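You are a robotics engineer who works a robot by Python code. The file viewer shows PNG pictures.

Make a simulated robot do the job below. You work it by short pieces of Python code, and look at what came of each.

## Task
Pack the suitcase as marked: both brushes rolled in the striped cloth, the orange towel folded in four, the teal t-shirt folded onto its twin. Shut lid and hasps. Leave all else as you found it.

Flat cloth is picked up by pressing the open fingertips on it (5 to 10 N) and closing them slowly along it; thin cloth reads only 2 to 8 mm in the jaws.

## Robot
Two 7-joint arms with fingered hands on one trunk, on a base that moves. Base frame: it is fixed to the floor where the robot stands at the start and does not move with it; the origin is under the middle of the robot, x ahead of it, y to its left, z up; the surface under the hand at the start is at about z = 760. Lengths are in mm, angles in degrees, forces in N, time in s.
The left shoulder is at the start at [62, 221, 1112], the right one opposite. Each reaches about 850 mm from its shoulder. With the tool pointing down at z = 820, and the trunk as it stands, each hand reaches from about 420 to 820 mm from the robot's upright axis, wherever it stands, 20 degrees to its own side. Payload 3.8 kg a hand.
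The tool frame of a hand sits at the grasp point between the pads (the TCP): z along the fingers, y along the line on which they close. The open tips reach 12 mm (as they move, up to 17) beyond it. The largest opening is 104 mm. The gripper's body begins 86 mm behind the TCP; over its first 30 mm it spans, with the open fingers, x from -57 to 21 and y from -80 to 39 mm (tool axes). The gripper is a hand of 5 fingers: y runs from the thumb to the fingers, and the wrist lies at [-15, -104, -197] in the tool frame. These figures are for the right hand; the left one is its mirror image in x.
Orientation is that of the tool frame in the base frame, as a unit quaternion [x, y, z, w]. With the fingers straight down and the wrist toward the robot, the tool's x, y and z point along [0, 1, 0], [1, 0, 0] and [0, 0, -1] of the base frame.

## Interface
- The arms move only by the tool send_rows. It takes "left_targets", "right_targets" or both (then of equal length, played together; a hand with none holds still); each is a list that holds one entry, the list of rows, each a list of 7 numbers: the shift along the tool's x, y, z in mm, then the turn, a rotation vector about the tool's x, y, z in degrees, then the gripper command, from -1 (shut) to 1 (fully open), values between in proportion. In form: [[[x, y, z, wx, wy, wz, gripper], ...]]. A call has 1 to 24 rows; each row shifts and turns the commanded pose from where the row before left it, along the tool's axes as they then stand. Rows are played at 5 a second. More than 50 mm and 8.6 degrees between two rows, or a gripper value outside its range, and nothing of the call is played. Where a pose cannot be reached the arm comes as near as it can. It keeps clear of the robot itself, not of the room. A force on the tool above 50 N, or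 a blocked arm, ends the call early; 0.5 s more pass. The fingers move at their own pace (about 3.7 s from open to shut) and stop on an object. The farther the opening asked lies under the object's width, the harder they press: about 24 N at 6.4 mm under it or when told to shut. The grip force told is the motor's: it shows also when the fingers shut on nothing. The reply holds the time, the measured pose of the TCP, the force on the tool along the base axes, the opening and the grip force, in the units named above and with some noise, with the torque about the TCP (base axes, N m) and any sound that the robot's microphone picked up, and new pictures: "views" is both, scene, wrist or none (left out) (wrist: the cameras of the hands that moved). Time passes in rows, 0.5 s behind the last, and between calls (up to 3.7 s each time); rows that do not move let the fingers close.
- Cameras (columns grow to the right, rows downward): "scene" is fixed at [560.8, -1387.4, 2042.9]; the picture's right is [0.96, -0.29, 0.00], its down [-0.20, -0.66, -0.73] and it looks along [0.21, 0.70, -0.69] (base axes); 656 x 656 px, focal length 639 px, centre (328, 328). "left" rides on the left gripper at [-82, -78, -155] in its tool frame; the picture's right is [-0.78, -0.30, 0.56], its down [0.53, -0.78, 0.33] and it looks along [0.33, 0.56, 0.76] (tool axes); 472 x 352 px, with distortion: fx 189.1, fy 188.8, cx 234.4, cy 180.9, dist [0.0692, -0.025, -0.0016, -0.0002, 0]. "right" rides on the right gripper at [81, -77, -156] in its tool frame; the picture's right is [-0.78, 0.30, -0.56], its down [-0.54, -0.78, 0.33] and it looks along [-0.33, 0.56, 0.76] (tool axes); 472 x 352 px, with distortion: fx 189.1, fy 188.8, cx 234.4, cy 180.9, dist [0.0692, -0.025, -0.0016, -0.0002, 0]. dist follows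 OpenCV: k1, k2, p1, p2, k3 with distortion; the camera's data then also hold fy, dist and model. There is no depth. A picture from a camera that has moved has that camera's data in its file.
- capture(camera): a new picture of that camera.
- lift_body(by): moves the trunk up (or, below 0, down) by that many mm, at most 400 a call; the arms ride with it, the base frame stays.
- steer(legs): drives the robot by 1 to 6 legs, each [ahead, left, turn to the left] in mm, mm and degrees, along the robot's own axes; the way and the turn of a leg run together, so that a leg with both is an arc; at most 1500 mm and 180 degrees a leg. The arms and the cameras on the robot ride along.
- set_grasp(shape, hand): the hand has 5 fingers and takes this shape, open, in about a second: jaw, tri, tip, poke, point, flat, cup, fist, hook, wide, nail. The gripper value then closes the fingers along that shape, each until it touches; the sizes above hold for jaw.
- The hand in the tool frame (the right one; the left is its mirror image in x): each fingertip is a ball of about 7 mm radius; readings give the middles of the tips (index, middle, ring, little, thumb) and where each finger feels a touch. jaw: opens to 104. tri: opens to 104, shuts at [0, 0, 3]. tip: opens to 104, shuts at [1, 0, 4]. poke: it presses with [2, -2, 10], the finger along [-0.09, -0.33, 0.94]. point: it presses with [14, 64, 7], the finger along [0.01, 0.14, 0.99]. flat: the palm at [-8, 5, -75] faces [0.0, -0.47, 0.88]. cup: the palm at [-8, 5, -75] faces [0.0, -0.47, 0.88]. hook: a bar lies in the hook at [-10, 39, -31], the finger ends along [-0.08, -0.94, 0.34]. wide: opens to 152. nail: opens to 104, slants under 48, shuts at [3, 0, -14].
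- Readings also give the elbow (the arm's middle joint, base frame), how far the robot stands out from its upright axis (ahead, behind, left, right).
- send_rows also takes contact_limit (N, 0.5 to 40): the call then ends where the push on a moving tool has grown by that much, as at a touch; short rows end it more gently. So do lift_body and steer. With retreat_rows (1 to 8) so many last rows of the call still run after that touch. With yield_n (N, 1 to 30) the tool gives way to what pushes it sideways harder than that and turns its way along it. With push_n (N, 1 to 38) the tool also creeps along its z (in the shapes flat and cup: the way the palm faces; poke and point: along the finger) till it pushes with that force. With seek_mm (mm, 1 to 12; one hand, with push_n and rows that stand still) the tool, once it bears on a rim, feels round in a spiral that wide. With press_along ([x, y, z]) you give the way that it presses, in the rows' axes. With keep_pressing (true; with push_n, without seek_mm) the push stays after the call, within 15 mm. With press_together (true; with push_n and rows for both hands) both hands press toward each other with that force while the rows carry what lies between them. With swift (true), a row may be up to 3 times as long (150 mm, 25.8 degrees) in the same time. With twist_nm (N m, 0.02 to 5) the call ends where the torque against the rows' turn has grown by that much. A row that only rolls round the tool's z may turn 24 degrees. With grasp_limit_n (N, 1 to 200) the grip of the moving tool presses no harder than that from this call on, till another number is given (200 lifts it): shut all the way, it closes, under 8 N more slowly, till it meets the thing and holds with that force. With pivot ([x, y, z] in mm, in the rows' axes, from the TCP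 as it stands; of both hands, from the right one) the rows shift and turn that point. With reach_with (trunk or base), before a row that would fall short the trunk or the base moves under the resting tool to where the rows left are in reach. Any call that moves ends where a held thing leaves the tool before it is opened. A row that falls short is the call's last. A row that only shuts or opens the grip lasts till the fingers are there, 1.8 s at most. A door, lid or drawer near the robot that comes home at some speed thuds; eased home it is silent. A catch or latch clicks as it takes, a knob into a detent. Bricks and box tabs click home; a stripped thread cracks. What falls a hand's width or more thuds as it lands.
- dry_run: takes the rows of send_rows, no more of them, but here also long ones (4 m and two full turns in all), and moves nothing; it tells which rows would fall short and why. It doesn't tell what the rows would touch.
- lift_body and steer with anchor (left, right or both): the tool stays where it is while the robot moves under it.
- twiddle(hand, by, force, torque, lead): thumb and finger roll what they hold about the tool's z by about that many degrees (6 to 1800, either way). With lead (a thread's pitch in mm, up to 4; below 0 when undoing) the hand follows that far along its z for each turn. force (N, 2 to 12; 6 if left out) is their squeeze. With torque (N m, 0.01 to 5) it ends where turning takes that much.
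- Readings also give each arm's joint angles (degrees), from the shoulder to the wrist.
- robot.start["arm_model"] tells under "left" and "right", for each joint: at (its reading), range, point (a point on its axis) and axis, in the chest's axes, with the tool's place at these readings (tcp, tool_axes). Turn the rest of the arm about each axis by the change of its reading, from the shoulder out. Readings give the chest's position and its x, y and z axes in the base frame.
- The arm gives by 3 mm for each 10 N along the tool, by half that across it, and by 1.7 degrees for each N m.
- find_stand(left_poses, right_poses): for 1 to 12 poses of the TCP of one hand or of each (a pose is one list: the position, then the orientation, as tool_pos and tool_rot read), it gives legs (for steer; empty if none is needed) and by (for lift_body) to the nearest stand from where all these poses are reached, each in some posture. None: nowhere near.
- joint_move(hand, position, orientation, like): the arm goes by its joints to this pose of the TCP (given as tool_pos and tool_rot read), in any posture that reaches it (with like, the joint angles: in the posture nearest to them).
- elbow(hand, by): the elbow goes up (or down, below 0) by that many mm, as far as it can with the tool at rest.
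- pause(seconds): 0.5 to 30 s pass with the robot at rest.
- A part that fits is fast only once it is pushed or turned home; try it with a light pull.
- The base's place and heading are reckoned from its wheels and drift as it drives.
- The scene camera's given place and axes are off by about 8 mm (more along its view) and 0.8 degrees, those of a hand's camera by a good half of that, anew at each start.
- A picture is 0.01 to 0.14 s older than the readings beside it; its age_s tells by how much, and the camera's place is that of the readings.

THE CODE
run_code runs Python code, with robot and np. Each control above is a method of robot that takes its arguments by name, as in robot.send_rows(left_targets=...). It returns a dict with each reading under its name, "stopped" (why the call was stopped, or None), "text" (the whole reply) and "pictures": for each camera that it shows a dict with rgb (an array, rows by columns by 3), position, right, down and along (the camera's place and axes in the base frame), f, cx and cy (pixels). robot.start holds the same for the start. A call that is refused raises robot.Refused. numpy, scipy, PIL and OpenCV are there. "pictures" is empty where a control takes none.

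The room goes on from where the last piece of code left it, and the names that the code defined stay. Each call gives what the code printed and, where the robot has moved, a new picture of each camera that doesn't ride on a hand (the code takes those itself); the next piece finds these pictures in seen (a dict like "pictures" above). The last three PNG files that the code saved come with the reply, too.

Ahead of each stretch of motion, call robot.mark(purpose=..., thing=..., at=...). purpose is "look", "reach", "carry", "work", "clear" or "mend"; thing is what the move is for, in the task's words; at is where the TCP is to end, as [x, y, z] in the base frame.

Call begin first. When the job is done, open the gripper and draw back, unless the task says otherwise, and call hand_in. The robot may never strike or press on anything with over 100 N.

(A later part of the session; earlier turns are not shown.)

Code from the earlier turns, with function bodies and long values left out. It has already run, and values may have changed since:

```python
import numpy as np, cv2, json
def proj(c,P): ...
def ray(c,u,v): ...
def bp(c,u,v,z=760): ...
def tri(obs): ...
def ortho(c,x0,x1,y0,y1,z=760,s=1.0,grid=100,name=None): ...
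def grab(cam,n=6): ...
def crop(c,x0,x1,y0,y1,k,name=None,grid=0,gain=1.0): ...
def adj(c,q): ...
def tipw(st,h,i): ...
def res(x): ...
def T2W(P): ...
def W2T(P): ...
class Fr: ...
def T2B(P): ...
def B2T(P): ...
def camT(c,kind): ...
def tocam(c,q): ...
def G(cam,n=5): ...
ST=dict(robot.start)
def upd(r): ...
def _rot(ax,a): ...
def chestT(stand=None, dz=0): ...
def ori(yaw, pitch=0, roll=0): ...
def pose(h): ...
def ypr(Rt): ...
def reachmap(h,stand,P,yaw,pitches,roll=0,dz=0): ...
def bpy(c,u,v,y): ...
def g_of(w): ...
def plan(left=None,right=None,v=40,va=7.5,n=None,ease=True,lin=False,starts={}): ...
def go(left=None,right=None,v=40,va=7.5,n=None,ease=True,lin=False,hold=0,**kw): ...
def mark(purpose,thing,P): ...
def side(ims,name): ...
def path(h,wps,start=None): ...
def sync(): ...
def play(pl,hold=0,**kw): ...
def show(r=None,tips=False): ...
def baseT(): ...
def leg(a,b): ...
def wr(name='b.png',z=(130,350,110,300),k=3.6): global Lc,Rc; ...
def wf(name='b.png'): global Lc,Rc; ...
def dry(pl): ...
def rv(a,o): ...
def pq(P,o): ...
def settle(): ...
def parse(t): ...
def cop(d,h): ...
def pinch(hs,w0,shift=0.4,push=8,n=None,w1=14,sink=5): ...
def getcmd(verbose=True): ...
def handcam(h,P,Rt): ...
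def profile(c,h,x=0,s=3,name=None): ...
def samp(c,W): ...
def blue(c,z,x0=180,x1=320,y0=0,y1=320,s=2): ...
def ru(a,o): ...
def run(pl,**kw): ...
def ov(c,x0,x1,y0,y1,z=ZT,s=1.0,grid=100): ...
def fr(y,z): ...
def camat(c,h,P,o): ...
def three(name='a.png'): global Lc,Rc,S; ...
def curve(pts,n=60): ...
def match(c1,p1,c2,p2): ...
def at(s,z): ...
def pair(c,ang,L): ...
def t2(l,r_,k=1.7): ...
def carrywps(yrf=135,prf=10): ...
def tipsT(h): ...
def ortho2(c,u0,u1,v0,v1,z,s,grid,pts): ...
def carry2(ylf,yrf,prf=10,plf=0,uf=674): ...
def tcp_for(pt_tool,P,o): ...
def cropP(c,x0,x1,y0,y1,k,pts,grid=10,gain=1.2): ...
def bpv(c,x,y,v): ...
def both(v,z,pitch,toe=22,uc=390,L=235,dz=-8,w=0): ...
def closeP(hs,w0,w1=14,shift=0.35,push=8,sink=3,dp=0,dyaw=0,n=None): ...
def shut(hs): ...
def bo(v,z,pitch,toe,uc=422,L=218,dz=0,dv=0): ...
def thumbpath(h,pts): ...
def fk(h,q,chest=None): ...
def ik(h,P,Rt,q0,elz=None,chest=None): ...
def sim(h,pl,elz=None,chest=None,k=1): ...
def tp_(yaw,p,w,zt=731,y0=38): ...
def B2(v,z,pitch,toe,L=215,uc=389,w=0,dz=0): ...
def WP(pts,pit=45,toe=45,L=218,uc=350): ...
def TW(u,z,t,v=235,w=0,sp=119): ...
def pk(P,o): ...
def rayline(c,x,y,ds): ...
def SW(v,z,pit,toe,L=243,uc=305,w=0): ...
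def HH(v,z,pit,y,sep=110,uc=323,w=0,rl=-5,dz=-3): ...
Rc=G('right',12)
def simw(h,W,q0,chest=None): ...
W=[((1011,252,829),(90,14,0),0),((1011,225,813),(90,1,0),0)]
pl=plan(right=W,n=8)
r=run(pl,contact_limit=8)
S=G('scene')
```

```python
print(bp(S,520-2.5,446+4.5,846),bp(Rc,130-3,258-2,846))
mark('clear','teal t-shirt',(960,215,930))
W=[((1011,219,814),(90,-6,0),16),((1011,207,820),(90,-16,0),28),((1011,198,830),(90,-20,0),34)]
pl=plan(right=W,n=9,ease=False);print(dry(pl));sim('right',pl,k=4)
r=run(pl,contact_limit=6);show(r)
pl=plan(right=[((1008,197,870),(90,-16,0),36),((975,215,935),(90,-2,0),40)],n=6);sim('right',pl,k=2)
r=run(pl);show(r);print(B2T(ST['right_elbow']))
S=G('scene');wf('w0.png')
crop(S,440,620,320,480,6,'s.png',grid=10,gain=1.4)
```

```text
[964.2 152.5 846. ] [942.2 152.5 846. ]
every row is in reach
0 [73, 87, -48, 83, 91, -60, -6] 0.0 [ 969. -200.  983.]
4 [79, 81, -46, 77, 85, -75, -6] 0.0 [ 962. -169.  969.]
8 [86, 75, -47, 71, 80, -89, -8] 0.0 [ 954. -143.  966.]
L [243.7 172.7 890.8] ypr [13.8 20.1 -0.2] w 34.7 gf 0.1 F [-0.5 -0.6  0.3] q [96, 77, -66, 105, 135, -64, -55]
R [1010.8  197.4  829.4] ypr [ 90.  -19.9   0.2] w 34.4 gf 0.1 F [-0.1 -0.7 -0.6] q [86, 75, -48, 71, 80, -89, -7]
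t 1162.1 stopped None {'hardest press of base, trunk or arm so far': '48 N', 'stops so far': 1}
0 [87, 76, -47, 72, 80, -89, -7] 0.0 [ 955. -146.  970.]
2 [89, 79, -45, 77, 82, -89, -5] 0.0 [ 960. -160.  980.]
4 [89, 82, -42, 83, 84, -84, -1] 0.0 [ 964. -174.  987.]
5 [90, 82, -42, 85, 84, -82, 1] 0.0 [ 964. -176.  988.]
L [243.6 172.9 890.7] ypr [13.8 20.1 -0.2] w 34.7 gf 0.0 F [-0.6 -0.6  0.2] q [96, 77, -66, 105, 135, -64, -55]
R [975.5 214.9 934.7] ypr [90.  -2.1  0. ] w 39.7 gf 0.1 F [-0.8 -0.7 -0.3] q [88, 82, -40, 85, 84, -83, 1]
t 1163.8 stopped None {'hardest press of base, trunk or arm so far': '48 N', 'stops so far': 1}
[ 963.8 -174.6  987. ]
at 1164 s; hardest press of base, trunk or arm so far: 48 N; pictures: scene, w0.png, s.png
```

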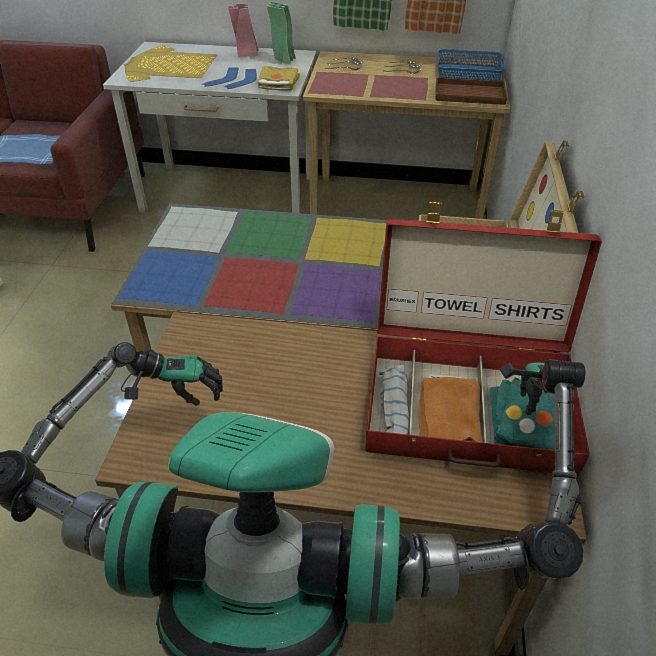

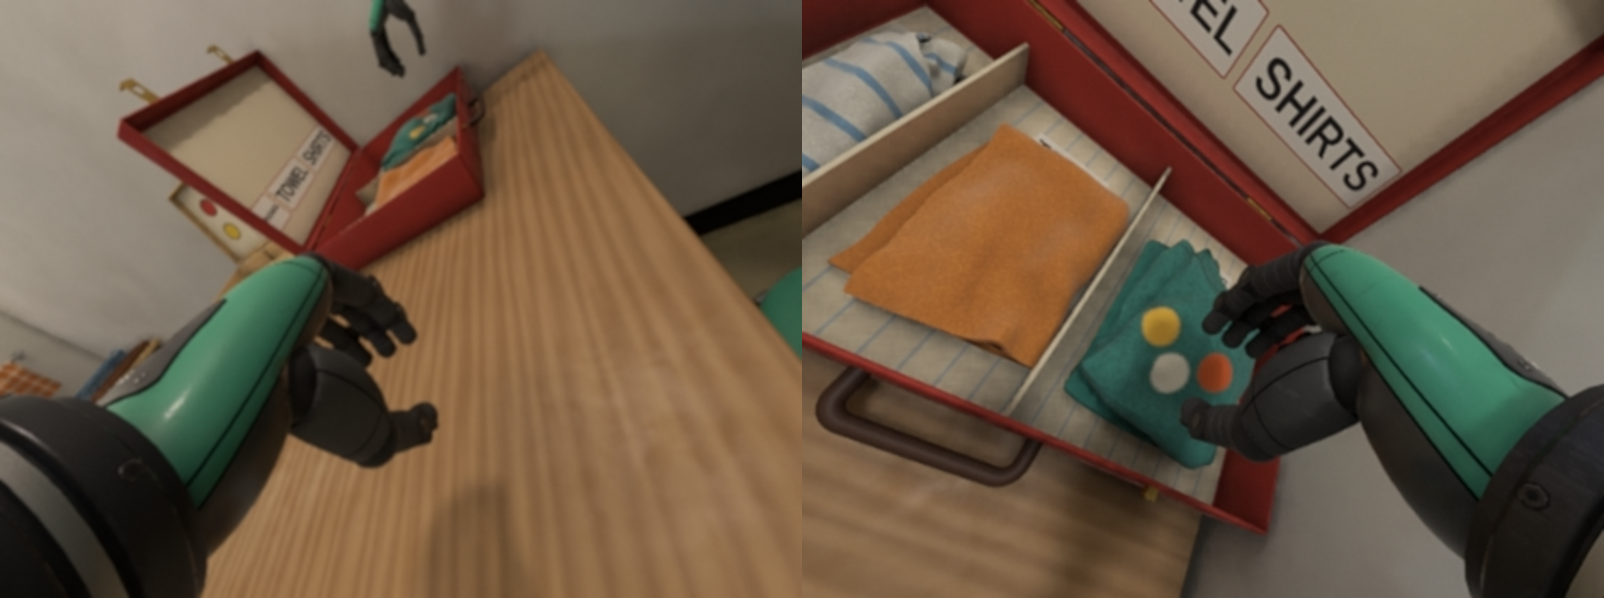

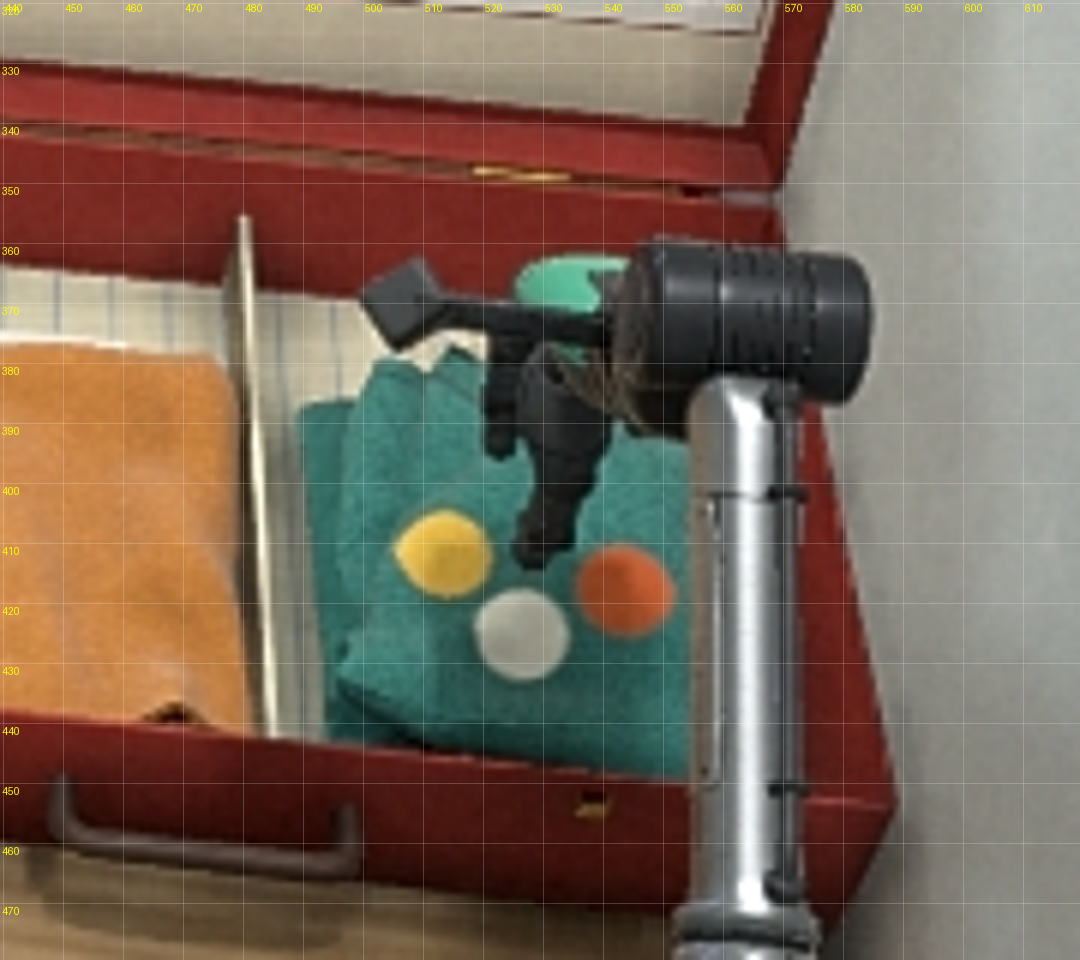

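```python
Rc=G('right',12);S=G('scene',8)
for nm,a,b in [('yellow',(211.5,192),(513.5,412)),('white',(216.5,219.5),(526.5,425)),('orange',(243,219),(544,418)),('neckL',(239,147),(515,377.5)),('hemL',(226,141),(503,379.5)),('twinBL',(204,141),(489.5,387.5))]:
    print(nm,tri([(Rc,a[0]-3,a[1]-2),(S,b[0]-2.5,b[1]+4.5)]))
side([crop(Rc,140,290,125,290,6,gain=1.8,grid=20),crop(Rc,0,150,0,165,6,gain=1.6,grid=20)],'c.png')
side([ortho(Rc,600,1140,120,500,z=785,s=2.2,grid=20),crop(S,365,490,350,450,5.5,gain=1.4)],'o.png')
```

```text
yellow (array([969.6, 274.2, 821.3]), [6.16271339331543, 6.162713393315567])
white (array([995.8, 236.7, 823.8]), [5.326699092558146, 5.326699092558212])
orange (array([1033.5,  253. ,  838. ]), [4.356211022684839, 4.356211022684856])
neckL (array([936.3, 250.8, 968.9]), [1.9776180143502895, 1.9776180143505737])
hemL (array([1007. ,  587.4,  594.7]), [7.146063495500263, 7.146063495500348])
twinBL (array([936.7, 450.3, 700.5]), [3.0039930740780543, 3.003993074078349])
at 1164 s; hardest press of base, trunk or arm so far: 48 N; pictures: c.png, o.png
```

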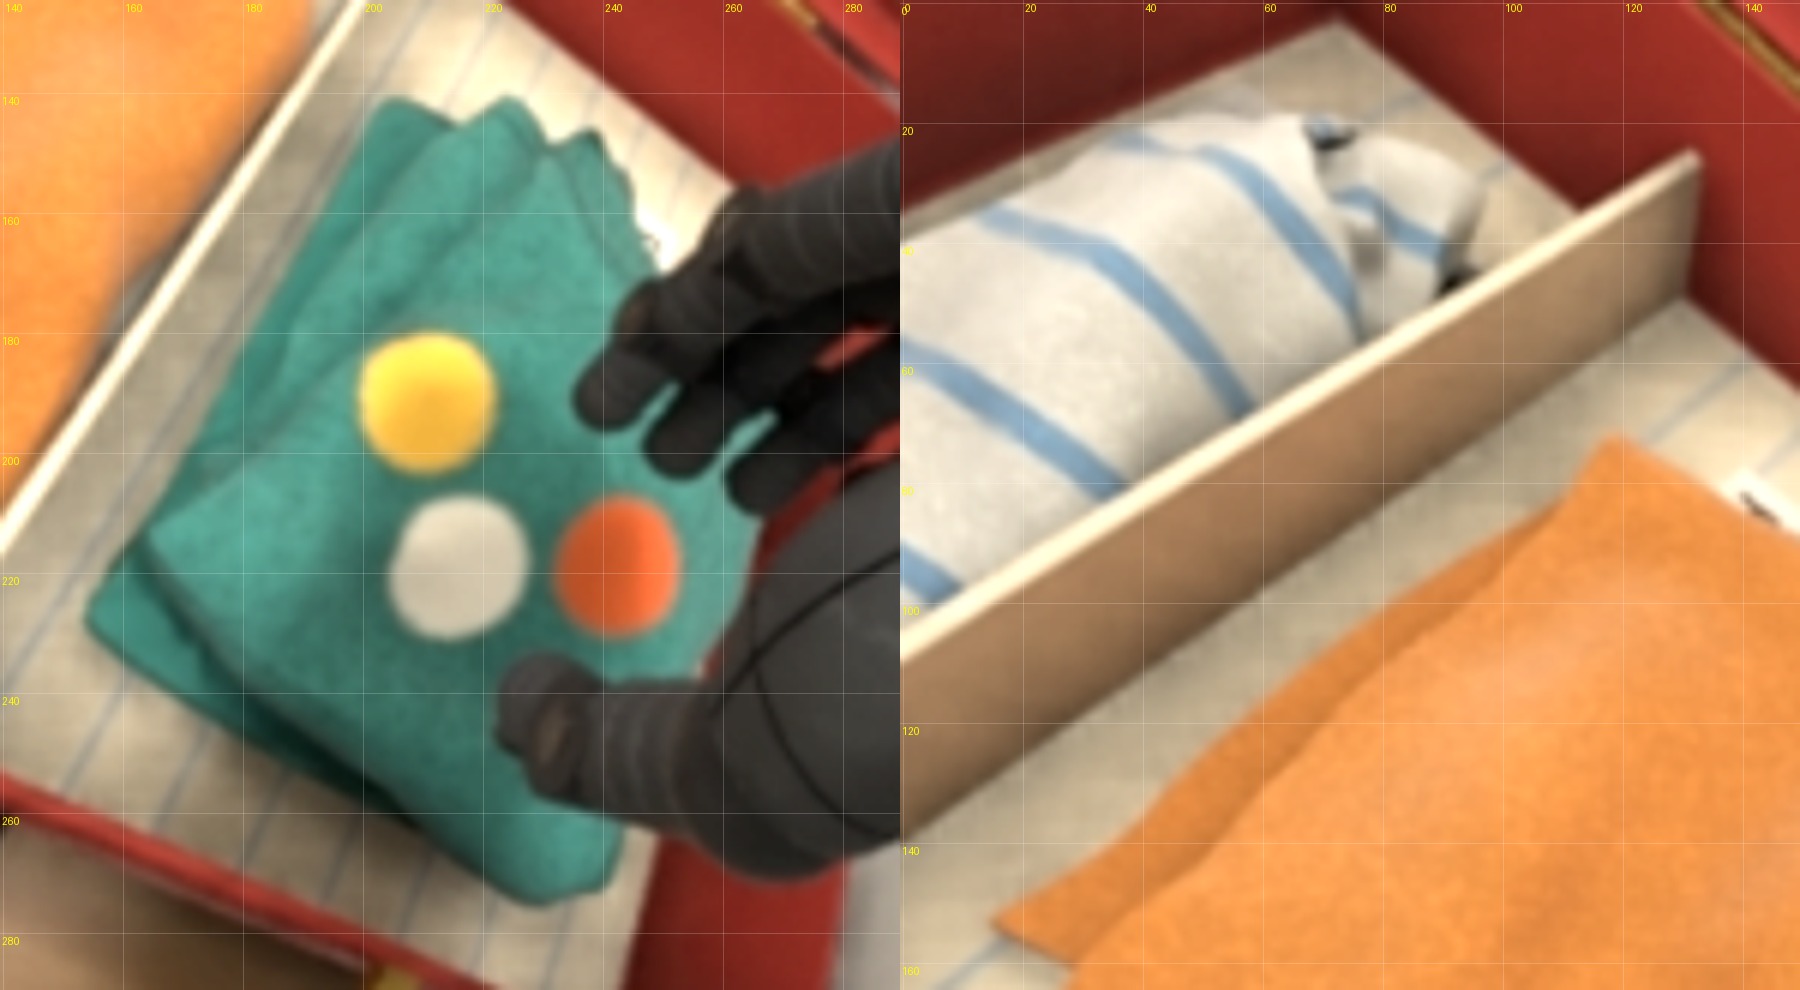

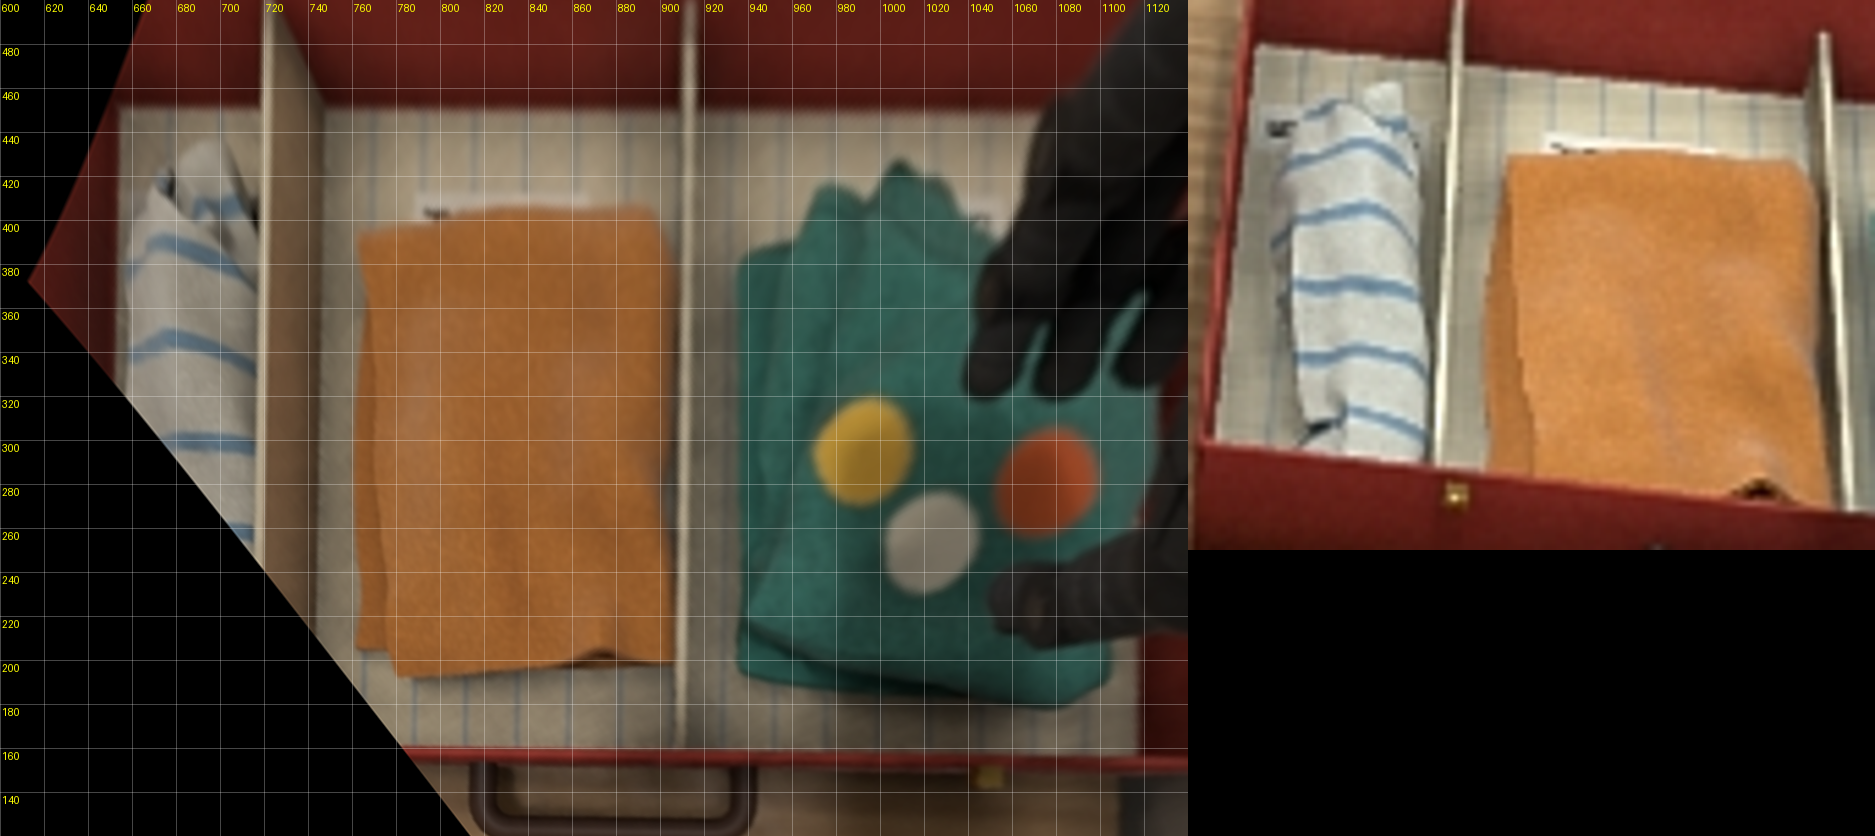

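```python
Lc=G('left',12)
side([crop(Lc,55,205,15,165,6,gain=1.7,grid=10),crop(S,365,465,190,350,5.6,gain=1.5,grid=10)],'c.png')
side([crop(S,410,460,195,235,14,gain=1.6,grid=10),crop(S,535,610,195,250,14,gain=1.6,grid=10)],'s.png')
side([crop(Rc,110,340,0,160,5,gain=1.7,grid=10),crop(Rc,180,290,250,330,6,gain=1.9,grid=10)],'o.png')
```

```text
at 1164 s; hardest press of base, trunk or arm so far: 48 N; pictures: c.png, s.png, o.png
```

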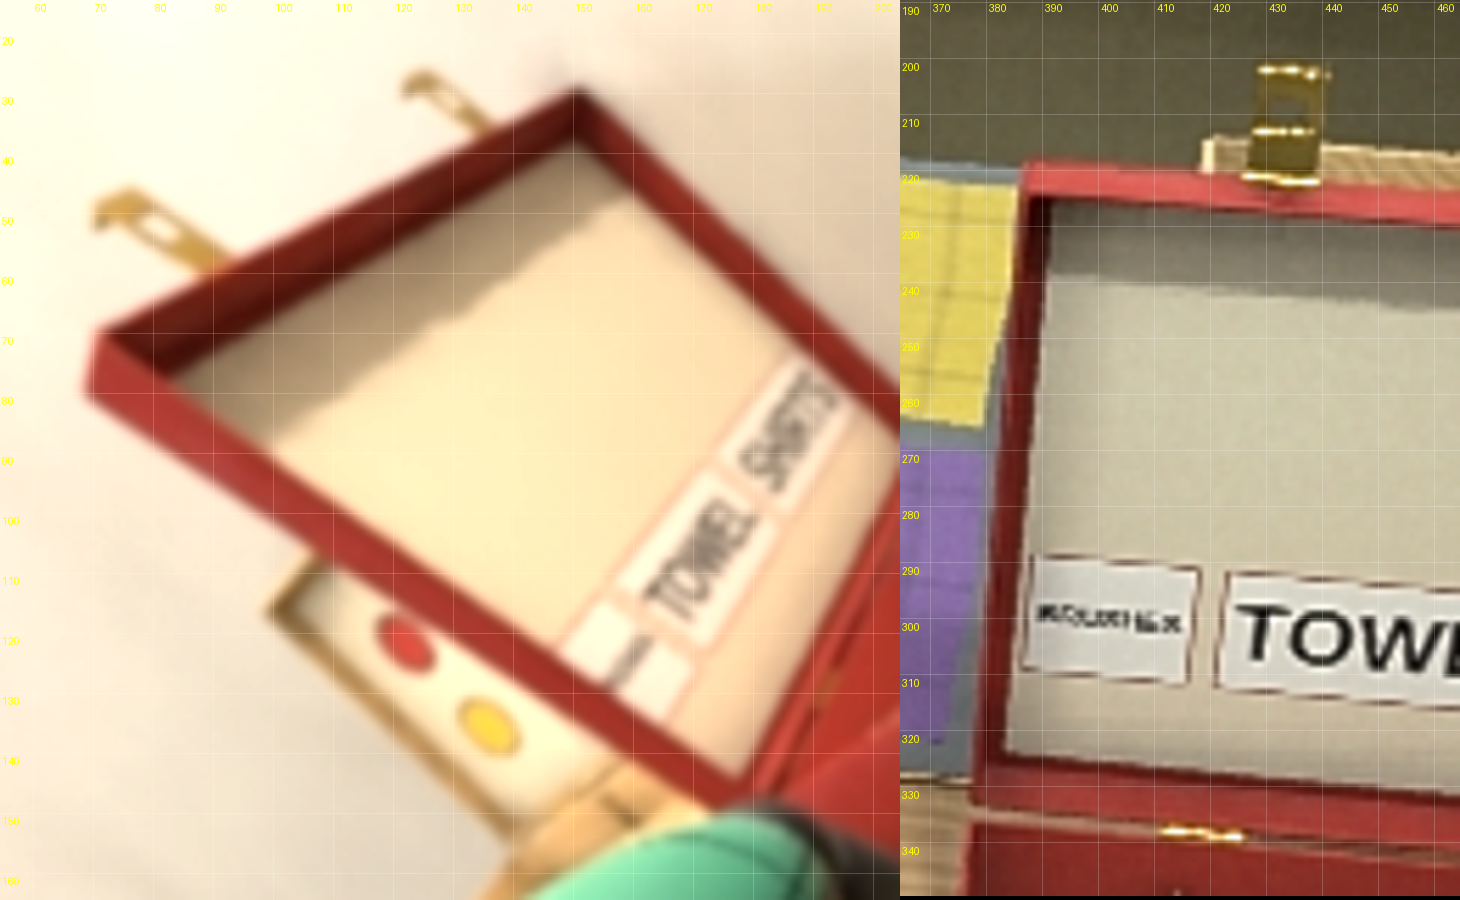

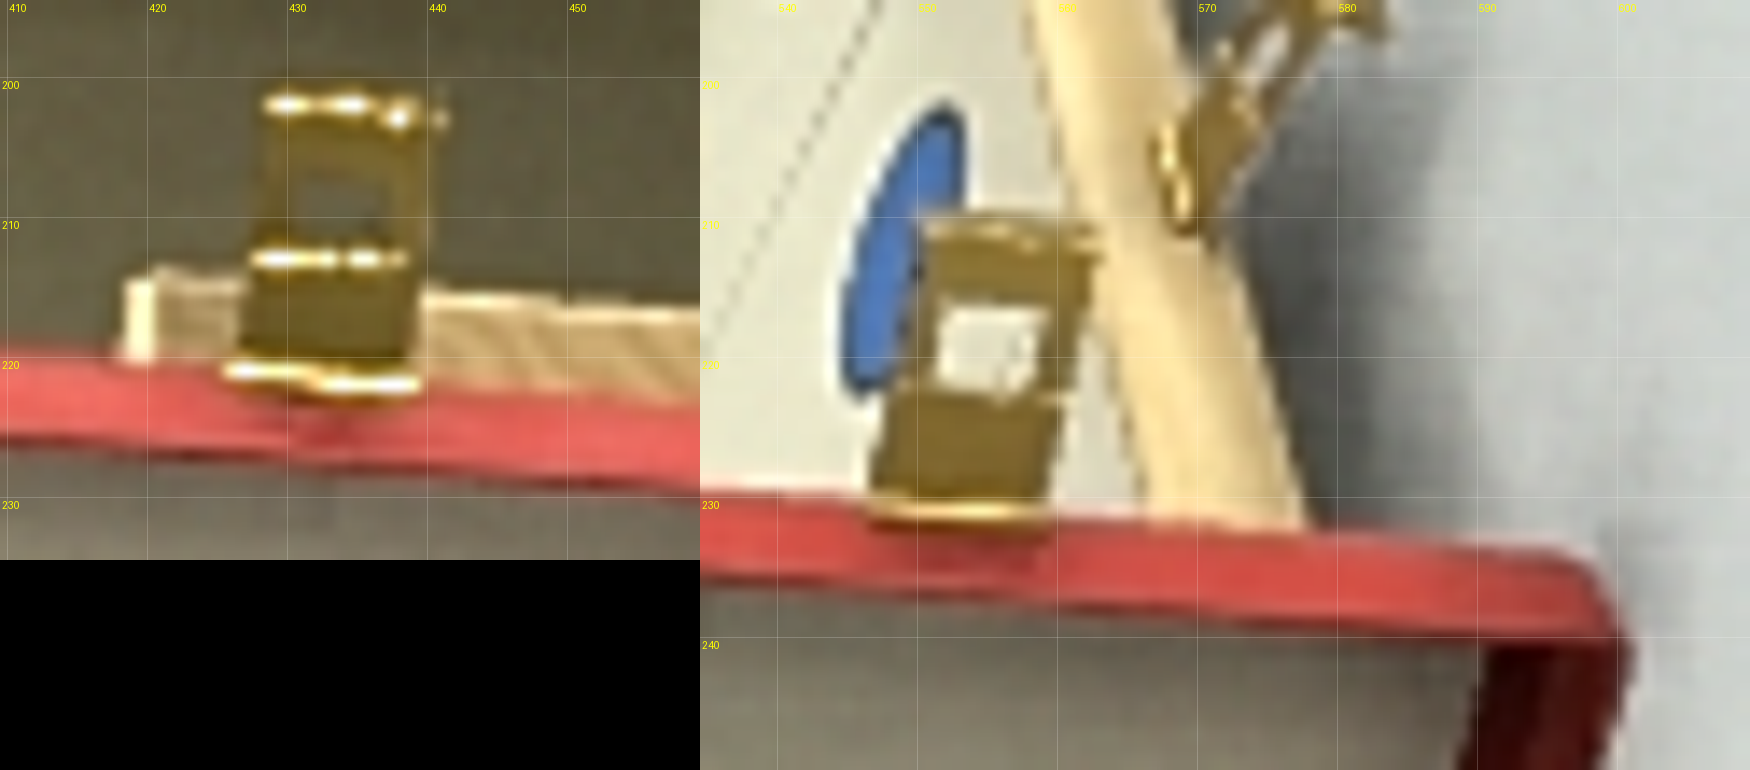

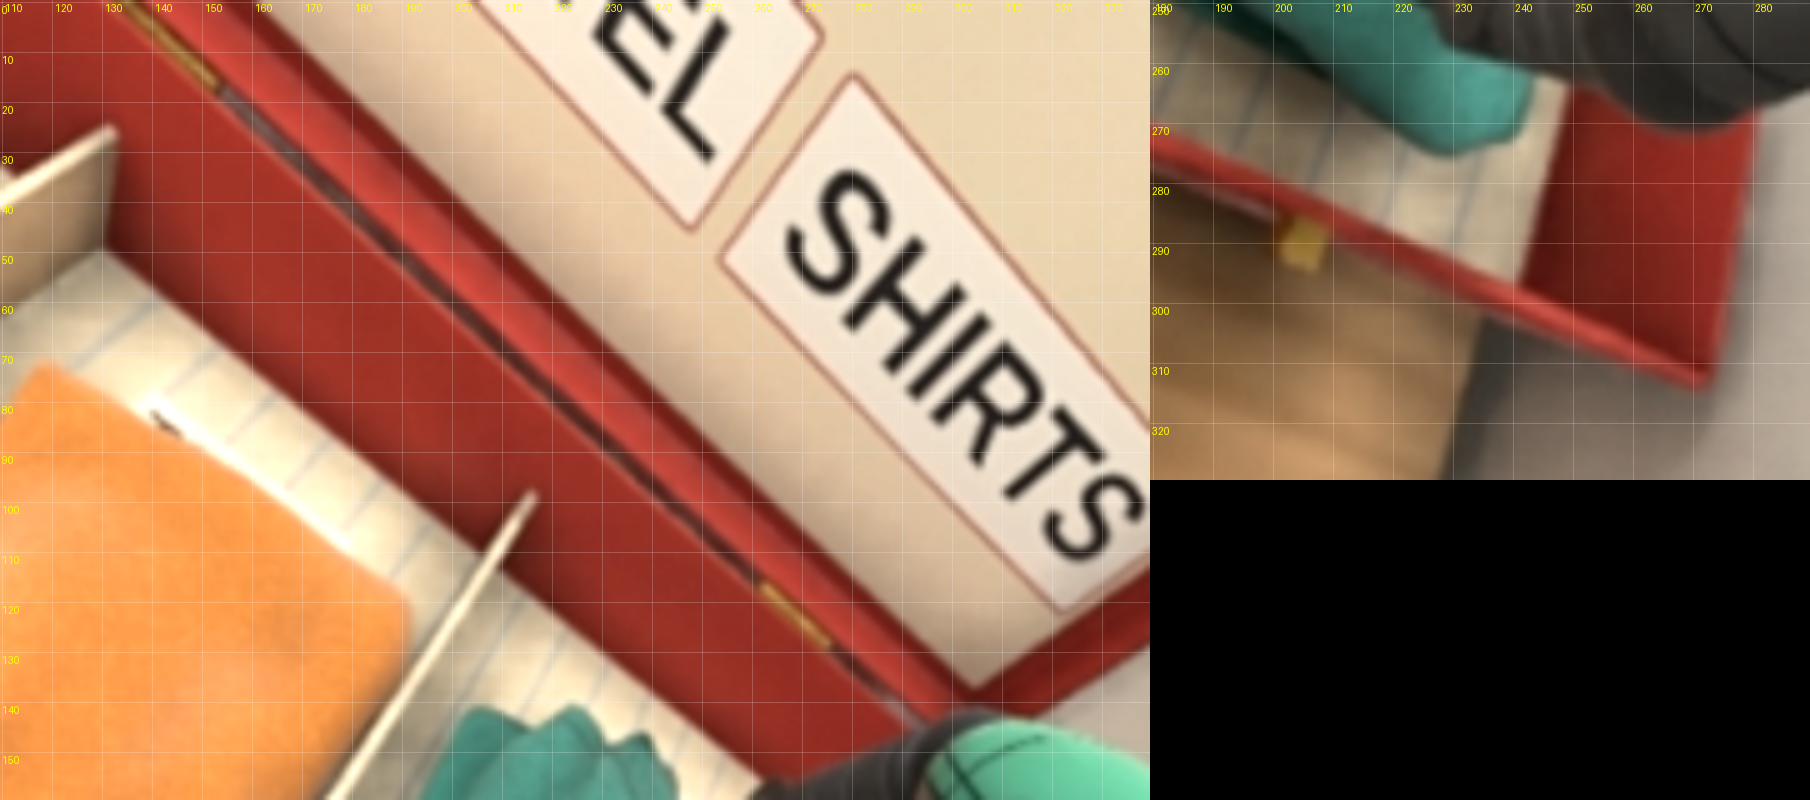

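```python
for nm,a,b in [('R-left',(70.5,68.5),(385.5,224)),('T-left',(68,80),(386.5,218.3)),('R-right',(151,28.5),(601,240)),('haspL tip',(75,46.5),(434,202)),('haspR tip',(125,26.5),(556.5,210.5)),('haspL slot',(81.5,52),(433.5,210)),('haspR slot',(129,30.5),(555,219.5))]:
    print(nm,tri([(Lc,*a),(S,b[0]+3,b[1]+1)]))
for nm,a,b in [('hingeL',(144,9),(418.5,338.5)),('hingeR',(269,122.5),(526,348.5)),('stapleR',(205,290),(538,454)),('FR rim',(272,314),(588,453.5))]:
    print(nm,tri([(Rc,a[0]-3,a[1]-2),(S,b[0]-2.5,b[1]+4.5)]), 'at846', bp(Rc,a[0]-3,a[1]-2,846), bp(S,b[0]-2.5,b[1]+4.5,846), bp(S,b[0],b[1],846))
print('FL rim',bp(S,367,430,846),'BL rim',bp(S,377,336,846),'BR rim',bp(S,569,354,846))
print('FL bottom',bp(S,366,451,764),'FR bottom',bp(S,578,475,764))
print('stapleL',bpv(S,414,440,155),'stapleR',bpv(S,538,454,155))
print(Rc['position'] if 'position' in Rc else Rc.keys())
```

```text
R-left (array([ 627.4,  527.1, 1169.6]), [5.614201378523701, 5.614201378523681])
T-left (array([ 627.6,  563.1, 1162.9]), [4.783707459263574, 4.783707459263398])
R-right (array([1127.6,  526.9, 1170.7]), [6.203922777068956, 6.203922777068762])
haspL tip (array([ 737.7,  557.9, 1219. ]), [7.769655203875289, 7.769655203875218])
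haspR tip (array([1019.6,  555.2, 1220. ]), [9.435987855755071, 9.435987855754849])
haspL slot (array([ 737.7,  555. , 1200.6]), [5.779632064498902, 5.779632064498633])
haspR slot (array([1018.8,  550.9, 1201.7]), [6.0545833595377605, 6.054583359537643])
hingeL (array([727.2, 505. , 819.3]), [4.863291224337784, 4.86329122433772]) at846 [743.3 476.  846. ] [723.7 470.9 846. ] [729.8 489.1 846. ]
hingeR (array([998.1, 431.3, 881.7]), [4.661624866099082, 4.661624866099019]) at846 [1019.6  476.4  846. ] [1005.4  471.8  846. ] [1013.4  489.7  846. ]
stapleR (array([1011.2,  145.3,  837.8]), [6.074460381830494, 6.074460381830488]) at846 [1013.7  146.5  846. ] [1002.6  135.7  846. ] [1009.5  149.   846. ]
FR rim (array([1114. ,  148.8,  854.5]), [3.1019761861227253, 3.1019761861228146]) at846 [1125.8  150.7  846. ] [1114.6  152.3  846. ] [1122.2  165.7  846. ]
FL rim [619.5 164.3 846. ] BL rim [618.4 483.6 846. ] BR rim [1123.7  484.3  846. ]
FL bottom [620.8 164.1 764. ] FR bottom [1121.5  163.2  764. ]
stapleL [730.  155.  839.7] stapleR [1011.9  155.   838.1]
[ 895.1  141.  1089.5]
at 1164 s; hardest press of base, trunk or arm so far: 48 N; pictures: none, as the robot has not moved
```

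```python
HV,HZ,LR,LD=476.,847.,325.,35.
def lidpt(phi,a,b):
    p=np.radians(phi);rad=np.array([-np.cos(p),np.sin(p)]);n=np.array([np.sin(p),np.cos(p)])
    return np.array([HV,HZ])+(LR+a)*rad+b*n
def LW(phi,th,s,c=0,w=40,u=860,yaw=90):
    q=lidpt(phi,-s,LD+7+c);o=(yaw,th,0)
    return (tcp_for((0,w/2+7,3.5),(u,q[0],q[1]),o),o,w)
for u in (820,860,890):
    W=[((930,330,1080),(90,25,0),60),LW(97.5,45,-20,-50,70,u),LW(97.5,45,-18,8,70,u),LW(97.5,45,18,3,40,u),LW(85,45,20,u=u),LW(72,47,21,u=u),LW(60,50,22,u=u),LW(47,53,23,u=u),LW(35,57,24,u=u),LW(25,60,25,u=u),LW(15,62,27,u=u),LW(3,65,30,u=u)]
    pl=plan(right=W);print(u,dry(pl)[:300]);sim('right',pl,k=3)
print(tri([(Rc,70-3,265-2),(S,470-2.5,461+4.5)]),bpv(S,470,461,130))
```

```text
820 right hand would fall short: row 6 (row 6: the arm is stretched; short by 10.0 mm and 0.0 degrees; another posture of the arm reaches the last pose; with reach_with the robot looks for a place from which the rows are in reach)
0 [90, 80, -39, 84, 82, -83, 1] 0.0 [ 962. -167.  986.]
3 [101, 68, -37, 78, 72, -77, 2] 0.0 [ 943. -114.  991.]
6 [108, 56, -39, 71, 62, -67, 5] 0.0 [ 908.  -58. 1005.]
9 [114, 39, -43, 57, 51, -53, 7] 0.0 [ 847.   -4. 1027.]
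12 [121, 23, -40, 22, 55, -37, -12] 0.0 [ 773.   27. 1063.]
15 [99, 52, -36, 83, 47, -53, 19] 0.0 [896. -45. 974.]
18 [77, 83, -30, 115, 44, -41, 47] 0.0 [ 966. -183.  982.]
21 [93, 110, -69, 137, -5, -28, 102] 0.0 [ 962. -310. 1020.]
24 [100, 115, -104, 141, -59, -39, 136] 0.0 [ 955. -339.  998.]
25 [99, 114, -108, 140, -66, -44, 139] 0.0 [ 957. -332.  997.]
860 right hand would fall short: row 6 (row 6: the arm is stretched; short by 23.0 mm and 0.0 degrees; another posture of the arm reaches the last pose; with reach_with the robot looks for a place from which the rows are in reach)
0 [90, 80, -39, 84, 82, -83, 1] 0.0 [ 962. -168.  986.]
3 [100, 69, -37, 79, 73, -78, 2] 0.0 [ 944. -117.  991.]
6 [108, 56, -39, 69, 63, -67, 3] 0.0 [ 908.  -59. 1006.]
9 [116, 38, -41, 48, 55, -49, -2] 0.0 [ 843.   -3. 1035.]
12 [126, 22, -37, 11, 61, -35, -26] 1.2 [ 770.   20. 1086.]
15 [97, 55, -33, 80, 52, -51, 13] 0.0 [906. -57. 972.]
18 [75, 90, -32, 112, 50, -32, 44] 0.0 [ 970. -212. 1000.]
21 [107, 113, -82, 132, -3, -20, 96] 0.0 [ 959. -325.  996.]
24 [146, 133, -133, 136, -47, -10, 108] 0.0 [ 906. -377.  862.]
25 [153, 140, -139, 134, -52, -5, 106] 0.0 [ 880. -380.  827.]
890 right hand would fall short: row 6 (row 6: the arm is stretched; short by 38.0 mm and 0.0 degrees; another posture of the arm reaches the last pose; with reach_with the robot looks for a place from which the rows are in reach)
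0 [90, 80, -39, 85, 82, -82, 1] 0.0 [ 963. -168.  986.]
3 [100, 69, -37, 79, 73, -77, 3] 0.0 [ 944. -116.  991.]
6 [109, 54, -39, 66, 62, -65, 1] 0.0 [ 903.  -54. 1010.]
9 [122, 32, -39, 29, 60, -44, -17] 0.0 [ 817.    6. 1064.]
12 [117, 34, -37, 33, 59, -42, -16] 0.0 [ 823.    8. 1043.]
15 [92, 63, -31, 85, 58, -47, 13] 0.0 [931. -93. 968.]
18 [83, 101, -47, 115, 46, -20, 53] 0.0 [ 969. -263. 1022.]
21 [131, 120, -107, 131, -3, -12, 85] 0.0 [ 946. -349.  936.]
24 [155, 142, -136, 130, -20, 1, 75] 0.0 [ 876. -378.  820.]
(array([866.4, 127. , 799. ]), [8.645801880280978, 8.645801880280729]) [861.2 130.  817.2]
at 1164 s; hardest press of base, trunk or arm so far: 48 N; pictures: scene
```

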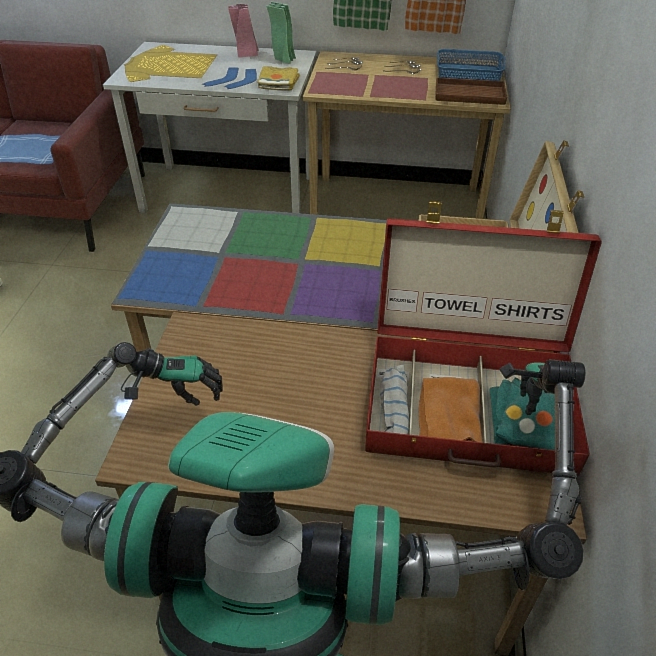

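```python
mark('reach','lid',LW(97.5,45,18,3,40,830)[0])
r=upd(robot.lift_body(by=130));getcmd(False);show(r);print(ST['chest position'],ST['chest axes'],B2T(ST['right_elbow']))
for u,th0,ye in ((830,48,90),(830,48,105),(800,48,105)):
    W=[((900,350,1120),(90,28,0),60),LW(97.5,th0,-20,-50,70,u),LW(97.5,th0,-18,8,70,u),LW(97.5,th0,18,3,40,u),LW(85,th0,20,u=u),LW(72,th0,21,u=u),LW(60,50,22,u=u),LW(47,53,23,u=u,yaw=90+(ye-90)*.3),LW(35,57,24,u=u,yaw=90+(ye-90)*.6),LW(25,60,25,u=u,yaw=ye),LW(15,62,27,u=u,yaw=ye),LW(3,65,30,u=u,yaw=ye)]
    pl=plan(right=W);print(u,dry(pl)[:300]);sim('right',pl,k=3)
```

```text
L [ 243.4  173.1 1018.9] ypr [13.9 20.2 -0.5] w 34.7 gf 0.1 F [-0.9 -0.3  0.4] q [57, 55, -28, 92, 112, -80, -50]
R [ 975.3  215.7 1062.7] ypr [89.7 -2.   0.1] w 39.7 gf 0.0 F [-0.4 -1.  -0.3] q [69, 64, -22, 74, 66, -88, -5]
t 1165.9 stopped None {'hardest press of base, trunk or arm so far': '48 N', 'stops so far': 1}
[574.9, -916.7, 1146.6] [[0.4057, 0.9019, -0.1482], [-0.912, 0.4102, 0.0001], [0.0609, 0.1351, 0.989]] [ 935.6 -161.3 1095.9]
830 right hand would fall short: row 10 (row 10: the arm is stretched; short by 23.0 mm and 0.0 degrees; another posture of the arm reaches the last pose; with reach_with the robot looks for a place from which the rows are in reach)
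0 [69, 63, -22, 75, 65, -86, -4] 0.0 [ 933. -156. 1094.]
3 [69, 54, -22, 76, 56, -65, 1] 0.0 [ 908. -124. 1076.]
6 [76, 40, -25, 65, 44, -46, 3] 0.0 [ 854.  -68. 1076.]
9 [98, 17, -20, 11, 60, -17, -39] 15.6 [ 752.  -12. 1168.]
12 [68, 28, -10, 64, 34, -38, -6] 0.0 [ 810.  -54. 1035.]
15 [41, 34, 4, 100, 31, -45, 4] 0.0 [ 844. -142.  953.]
18 [9, 30, 18, 120, 34, -32, 1] 0.0 [ 831. -262.  892.]
21 [-15, 29, 19, 119, 37, -2, -3] 0.0 [ 828. -367.  899.]
23 [-18, 30, 13, 111, 35, 14, -2] 0.0 [ 832. -381.  906.]
830 right hand would fall short: row 10 (row 10: the arm is stretched; short by 23.0 mm and 0.0 degrees; another posture of the arm reaches the last pose; with reach_with the robot looks for a place from which the rows are in reach)
0 [69, 63, -22, 75, 65, -86, -4] 0.0 [ 933. -156. 1094.]
3 [69, 54, -22, 76, 56, -65, 1] 0.0 [ 908. -124. 1076.]
6 [76, 40, -25, 65, 44, -46, 3] 0.0 [ 854.  -69. 1076.]
9 [98, 17, -20, 11, 60, -17, -39] 15.5 [ 752.  -12. 1168.]
12 [68, 28, -10, 64, 34, -38, -6] 0.0 [ 810.  -54. 1036.]
15 [41, 35, 4, 100, 32, -45, 4] 0.0 [ 845. -142.  954.]
18 [7, 39, 19, 115, 58, -27, -12] 0.0 [ 870. -272.  920.]
21 [-2, 16, 31, 110, 102, -37, -73] 0.0 [ 776. -322.  865.]
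23 [-2, 7, 34, 103, 111, -45, -91] 0.0 [ 732. -321.  853.]
800 right hand would fall short: row 10, 11 (row 10: the arm is stretched; short by 9.0 mm and 0.0 degrees; another posture of the arm reaches the last pose; with reach_with the robot looks for a place from which the rows are in reach)
0 [69, 63, -22, 74, 65, -85, -4] 0.0 [ 932. -155. 1094.]
3 [69, 54, -22, 76, 56, -64, 1] 0.0 [ 907. -122. 1077.]
6 [75, 39, -26, 68, 41, -47, 7] 0.0 [ 853.  -69. 1072.]
9 [99, 15, -20, 11, 54, -18, -33] 6.5 [ 741.  -10. 1171.]
12 [69, 24, -10, 65, 28, -38, -3] 0.0 [ 792.  -47. 1033.]
15 [42, 30, 2, 101, 26, -48, 6] 0.0 [ 825. -130.  948.]
18 [9, 36, 16, 118, 47, -29, -5] 0.0 [ 856. -264.  909.]
21 [-24, 60, 13, 114, 56, 18, 1] 0.0 [ 934. -346. 1005.]
23 [-21, 58, 2, 106, 50, 30, 2] 0.0 [ 926. -344.  991.]
at 1166 s; hardest press of base, trunk or arm so far: 48 N; pictures: scene
```

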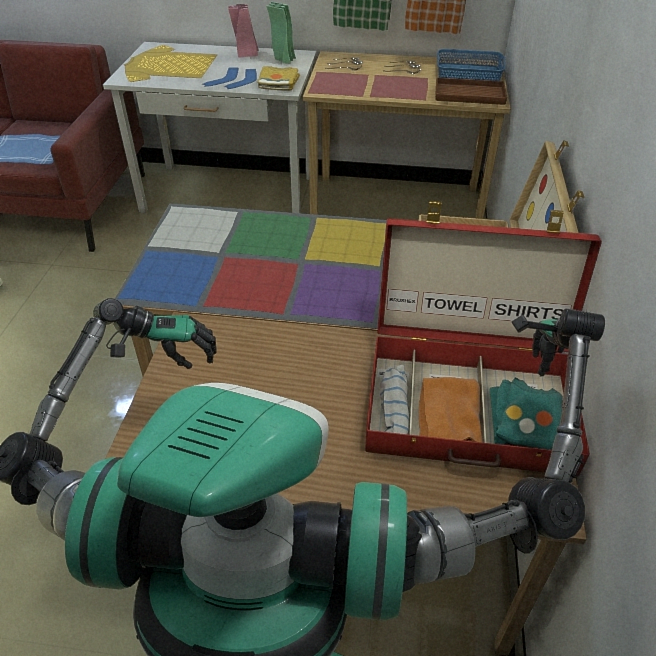

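```python
for u,th0,y in ((790,55,90),(790,55,80),(660,52,90),(790,62,80)):
    for c in (8,16,24,32):
        pl=plan(right=[((850,350,1120),(90,28,0),60),LW(97.5,th0,-18,c,70,u,yaw=y)]);t=dry(pl)
        print(u,th0,y,c,t[:110])
print(ST['stands out'])
```

```text
790 55 90 8 right hand would fall short: row 11 (row 11: the arm is stretched; short by 9.0 mm and 1.0 degrees; the last p
790 55 90 16 right hand would fall short: row 12 (row 12: the arm is stretched; short by 19.0 mm and 2.0 degrees; the last 
790 55 90 24 right hand would fall short: row 11, 12 (row 11: the arm is stretched; short by 8.0 mm and 1.0 degrees; the la
790 55 90 32 right hand would fall short: row 11, 12 (row 11: the arm is stretched; short by 17.0 mm and 2.0 degrees; no cl
790 55 80 8 every row is in reach
790 55 80 16 right hand would fall short: row 12 (row 12: the arm is stretched; short by 11.0 mm and 1.0 degrees; the last 
790 55 80 24 right hand would fall short: row 12 (row 12: the arm is stretched; short by 20.0 mm and 2.0 degrees; the last 
790 55 80 32 right hand would fall short: row 11, 12 (row 11: the arm is stretched; short by 8.0 mm and 1.0 degrees; the la
660 52 90 8 every row is in reach
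660 52 90 16 right hand would fall short: row 13 (row 13: the arm is stretched; short by 6.0 mm and 0.0 degrees; the last p
660 52 90 24 right hand would fall short: row 13 (row 13: the arm is stretched; short by 18.0 mm and 1.0 degrees; the last 
660 52 90 32 right hand would fall short: row 13, 14 (row 13: the arm is stretched; short by 10.0 mm and 1.0 degrees; the l
790 62 80 8 right hand would fall short: row 12 (row 12: the arm is stretched; short by 6.0 mm and 1.0 degrees; the last p
790 62 80 16 right hand would fall short: row 12 (row 12: the arm is stretched; short by 14.0 mm and 2.0 degrees; the last 
790 62 80 24 right hand would fall short: row 12 (row 12: the arm is stretched; short by 21.0 mm and 3.0 degrees; the last 
790 62 80 32 right hand would fall short: row 11, 12 (row 11: the arm is stretched; short by 8.0 mm and 1.0 degrees; the la
[620.0, 380.0, 530.0, 590.0]
at 1166 s; hardest press of base, trunk or arm so far: 48 N; pictures: scene
```

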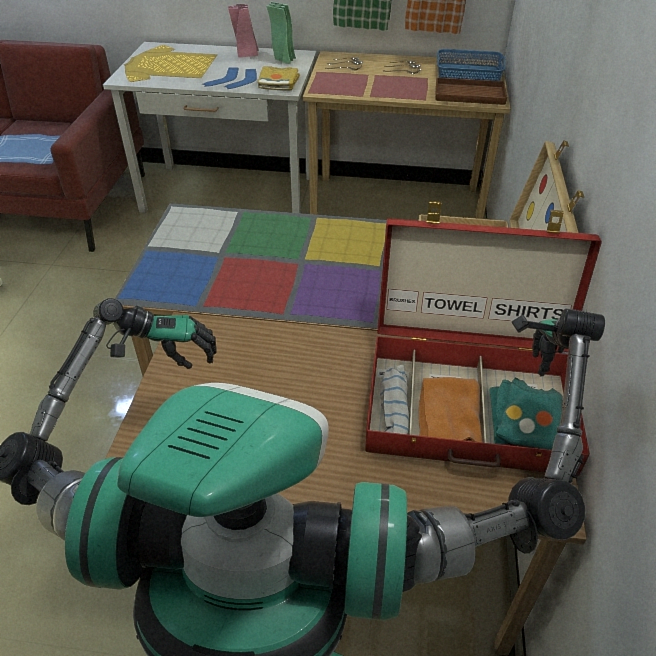

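```python
r=upd(robot.steer(legs=[[45,0,0]]));print(baseT(),r['stopped']);getcmd(False);show(r)
u=810;th0=50
for ye in (90,100):
    W=[((880,380,1125),(90,30,0),60),LW(97.5,th0,-22,-60,70,u),LW(97.5,th0,-18,16,70,u),LW(97.5,th0,18,3,40,u),LW(85,th0,20,u=u),LW(72,th0,21,u=u),LW(60,51,22,u=u),LW(47,53,23,u=u,yaw=90+(ye-90)*.3),LW(35,56,24,u=u,yaw=90+(ye-90)*.6),LW(25,58,25,u=u,yaw=ye),LW(15,60,27,u=u,yaw=ye),LW(3,62,31,u=u,yaw=ye)]
    pl=plan(right=W);print(u,dry(pl)[:300]);sim('right',pl,k=3)
pl=plan(right=W[:2],v=36);r=run(pl);show(r)
Rc0=Rc;Rc=G('right',8);S=G('scene');Lc=G('left',8)
side([crop(Rc,0,472,0,352,2.4,gain=1.3),crop(S,370,520,170,330,4.5,gain=1.4,grid=10)],'c.png')
```

```text
(np.float64(457.3158511682645), np.float64(-301.9349327654783), np.float64(90.25)) None
L [ 243.7  219.6 1019.3] ypr [13.8 20.2 -0.4] w 34.7 gf 0.0 F [-0.7 -0.6  0.3] q [57, 55, -28, 92, 112, -79, -50]
R [ 975.2  261.2 1063.5] ypr [89.6 -2.   0. ] w 39.7 gf 0.0 F [-0.6 -0.5 -0.8] q [69, 64, -22, 74, 66, -88, -5]
t 1167.3 stopped None {'hardest press of base, trunk or arm so far': '48 N', 'stops so far': 1}
810 every row is in reach
0 [68, 64, -22, 76, 66, -85, -3] 0.0 [ 935. -114. 1093.]
3 [65, 57, -20, 84, 57, -65, 6] 0.0 [ 918.  -95. 1071.]
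6 [68, 44, -23, 81, 38, -46, 13] 0.0 [ 871.  -46. 1051.]
9 [84, 27, -30, 42, 43, -24, -5] 0.0 [ 795.   17. 1099.]
12 [59, 40, -18, 84, 30, -38, 15] 0.0 [ 859.  -54. 1017.]
15 [30, 48, 1, 113, 27, -42, 25] 0.0 [ 897. -151.  971.]
18 [-5, 38, 21, 131, 23, -30, 21] 0.0 [ 865. -272.  916.]
21 [-25, 26, 22, 130, 18, -4, 15] 0.0 [ 814. -369.  910.]
23 [-27, 23, 18, 122, 15, 9, 13] 0.0 [ 799. -382.  908.]
810 every row is in reach
0 [68, 64, -22, 76, 66, -85, -3] 0.0 [ 935. -114. 1093.]
3 [65, 57, -20, 84, 57, -65, 6] 0.0 [ 918.  -95. 1071.]
6 [68, 44, -23, 81, 38, -46, 13] 0.0 [ 871.  -46. 1051.]
9 [84, 27, -30, 42, 43, -24, -5] 0.0 [ 795.   17. 1099.]
12 [59, 40, -18, 84, 30, -38, 15] 0.0 [ 859.  -54. 1017.]
15 [29, 49, 1, 113, 28, -42, 25] 0.0 [ 898. -152.  972.]
18 [-9, 45, 24, 128, 36, -23, 16] 0.0 [ 892. -281.  942.]
21 [-33, 44, 25, 124, 37, 9, 12] 0.0 [ 891. -363.  974.]
23 [-33, 42, 17, 117, 33, 20, 10] 0.0 [ 882. -367.  965.]
L [ 243.8  217.8 1020. ] ypr [13.9 20.3 -0.2] w 34.7 gf 0.3 F [-0.7 -0.6  0.1] q [57, 55, -28, 92, 112, -79, -50]
R [ 809.6  473.1 1164.2] ypr [90.1 50.1 -0.1] w 69.4 gf 0.1 F [-0.9 -1.2 -0.4] q [69, 38, -23, 74, 33, -37, 12]
t 1169.8 stopped None {'hardest press of base, trunk or arm so far': '48 N', 'stops so far': 1}
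at 1170 s; hardest press of base, trunk or arm so far: 48 N; pictures: scene, c.png
```

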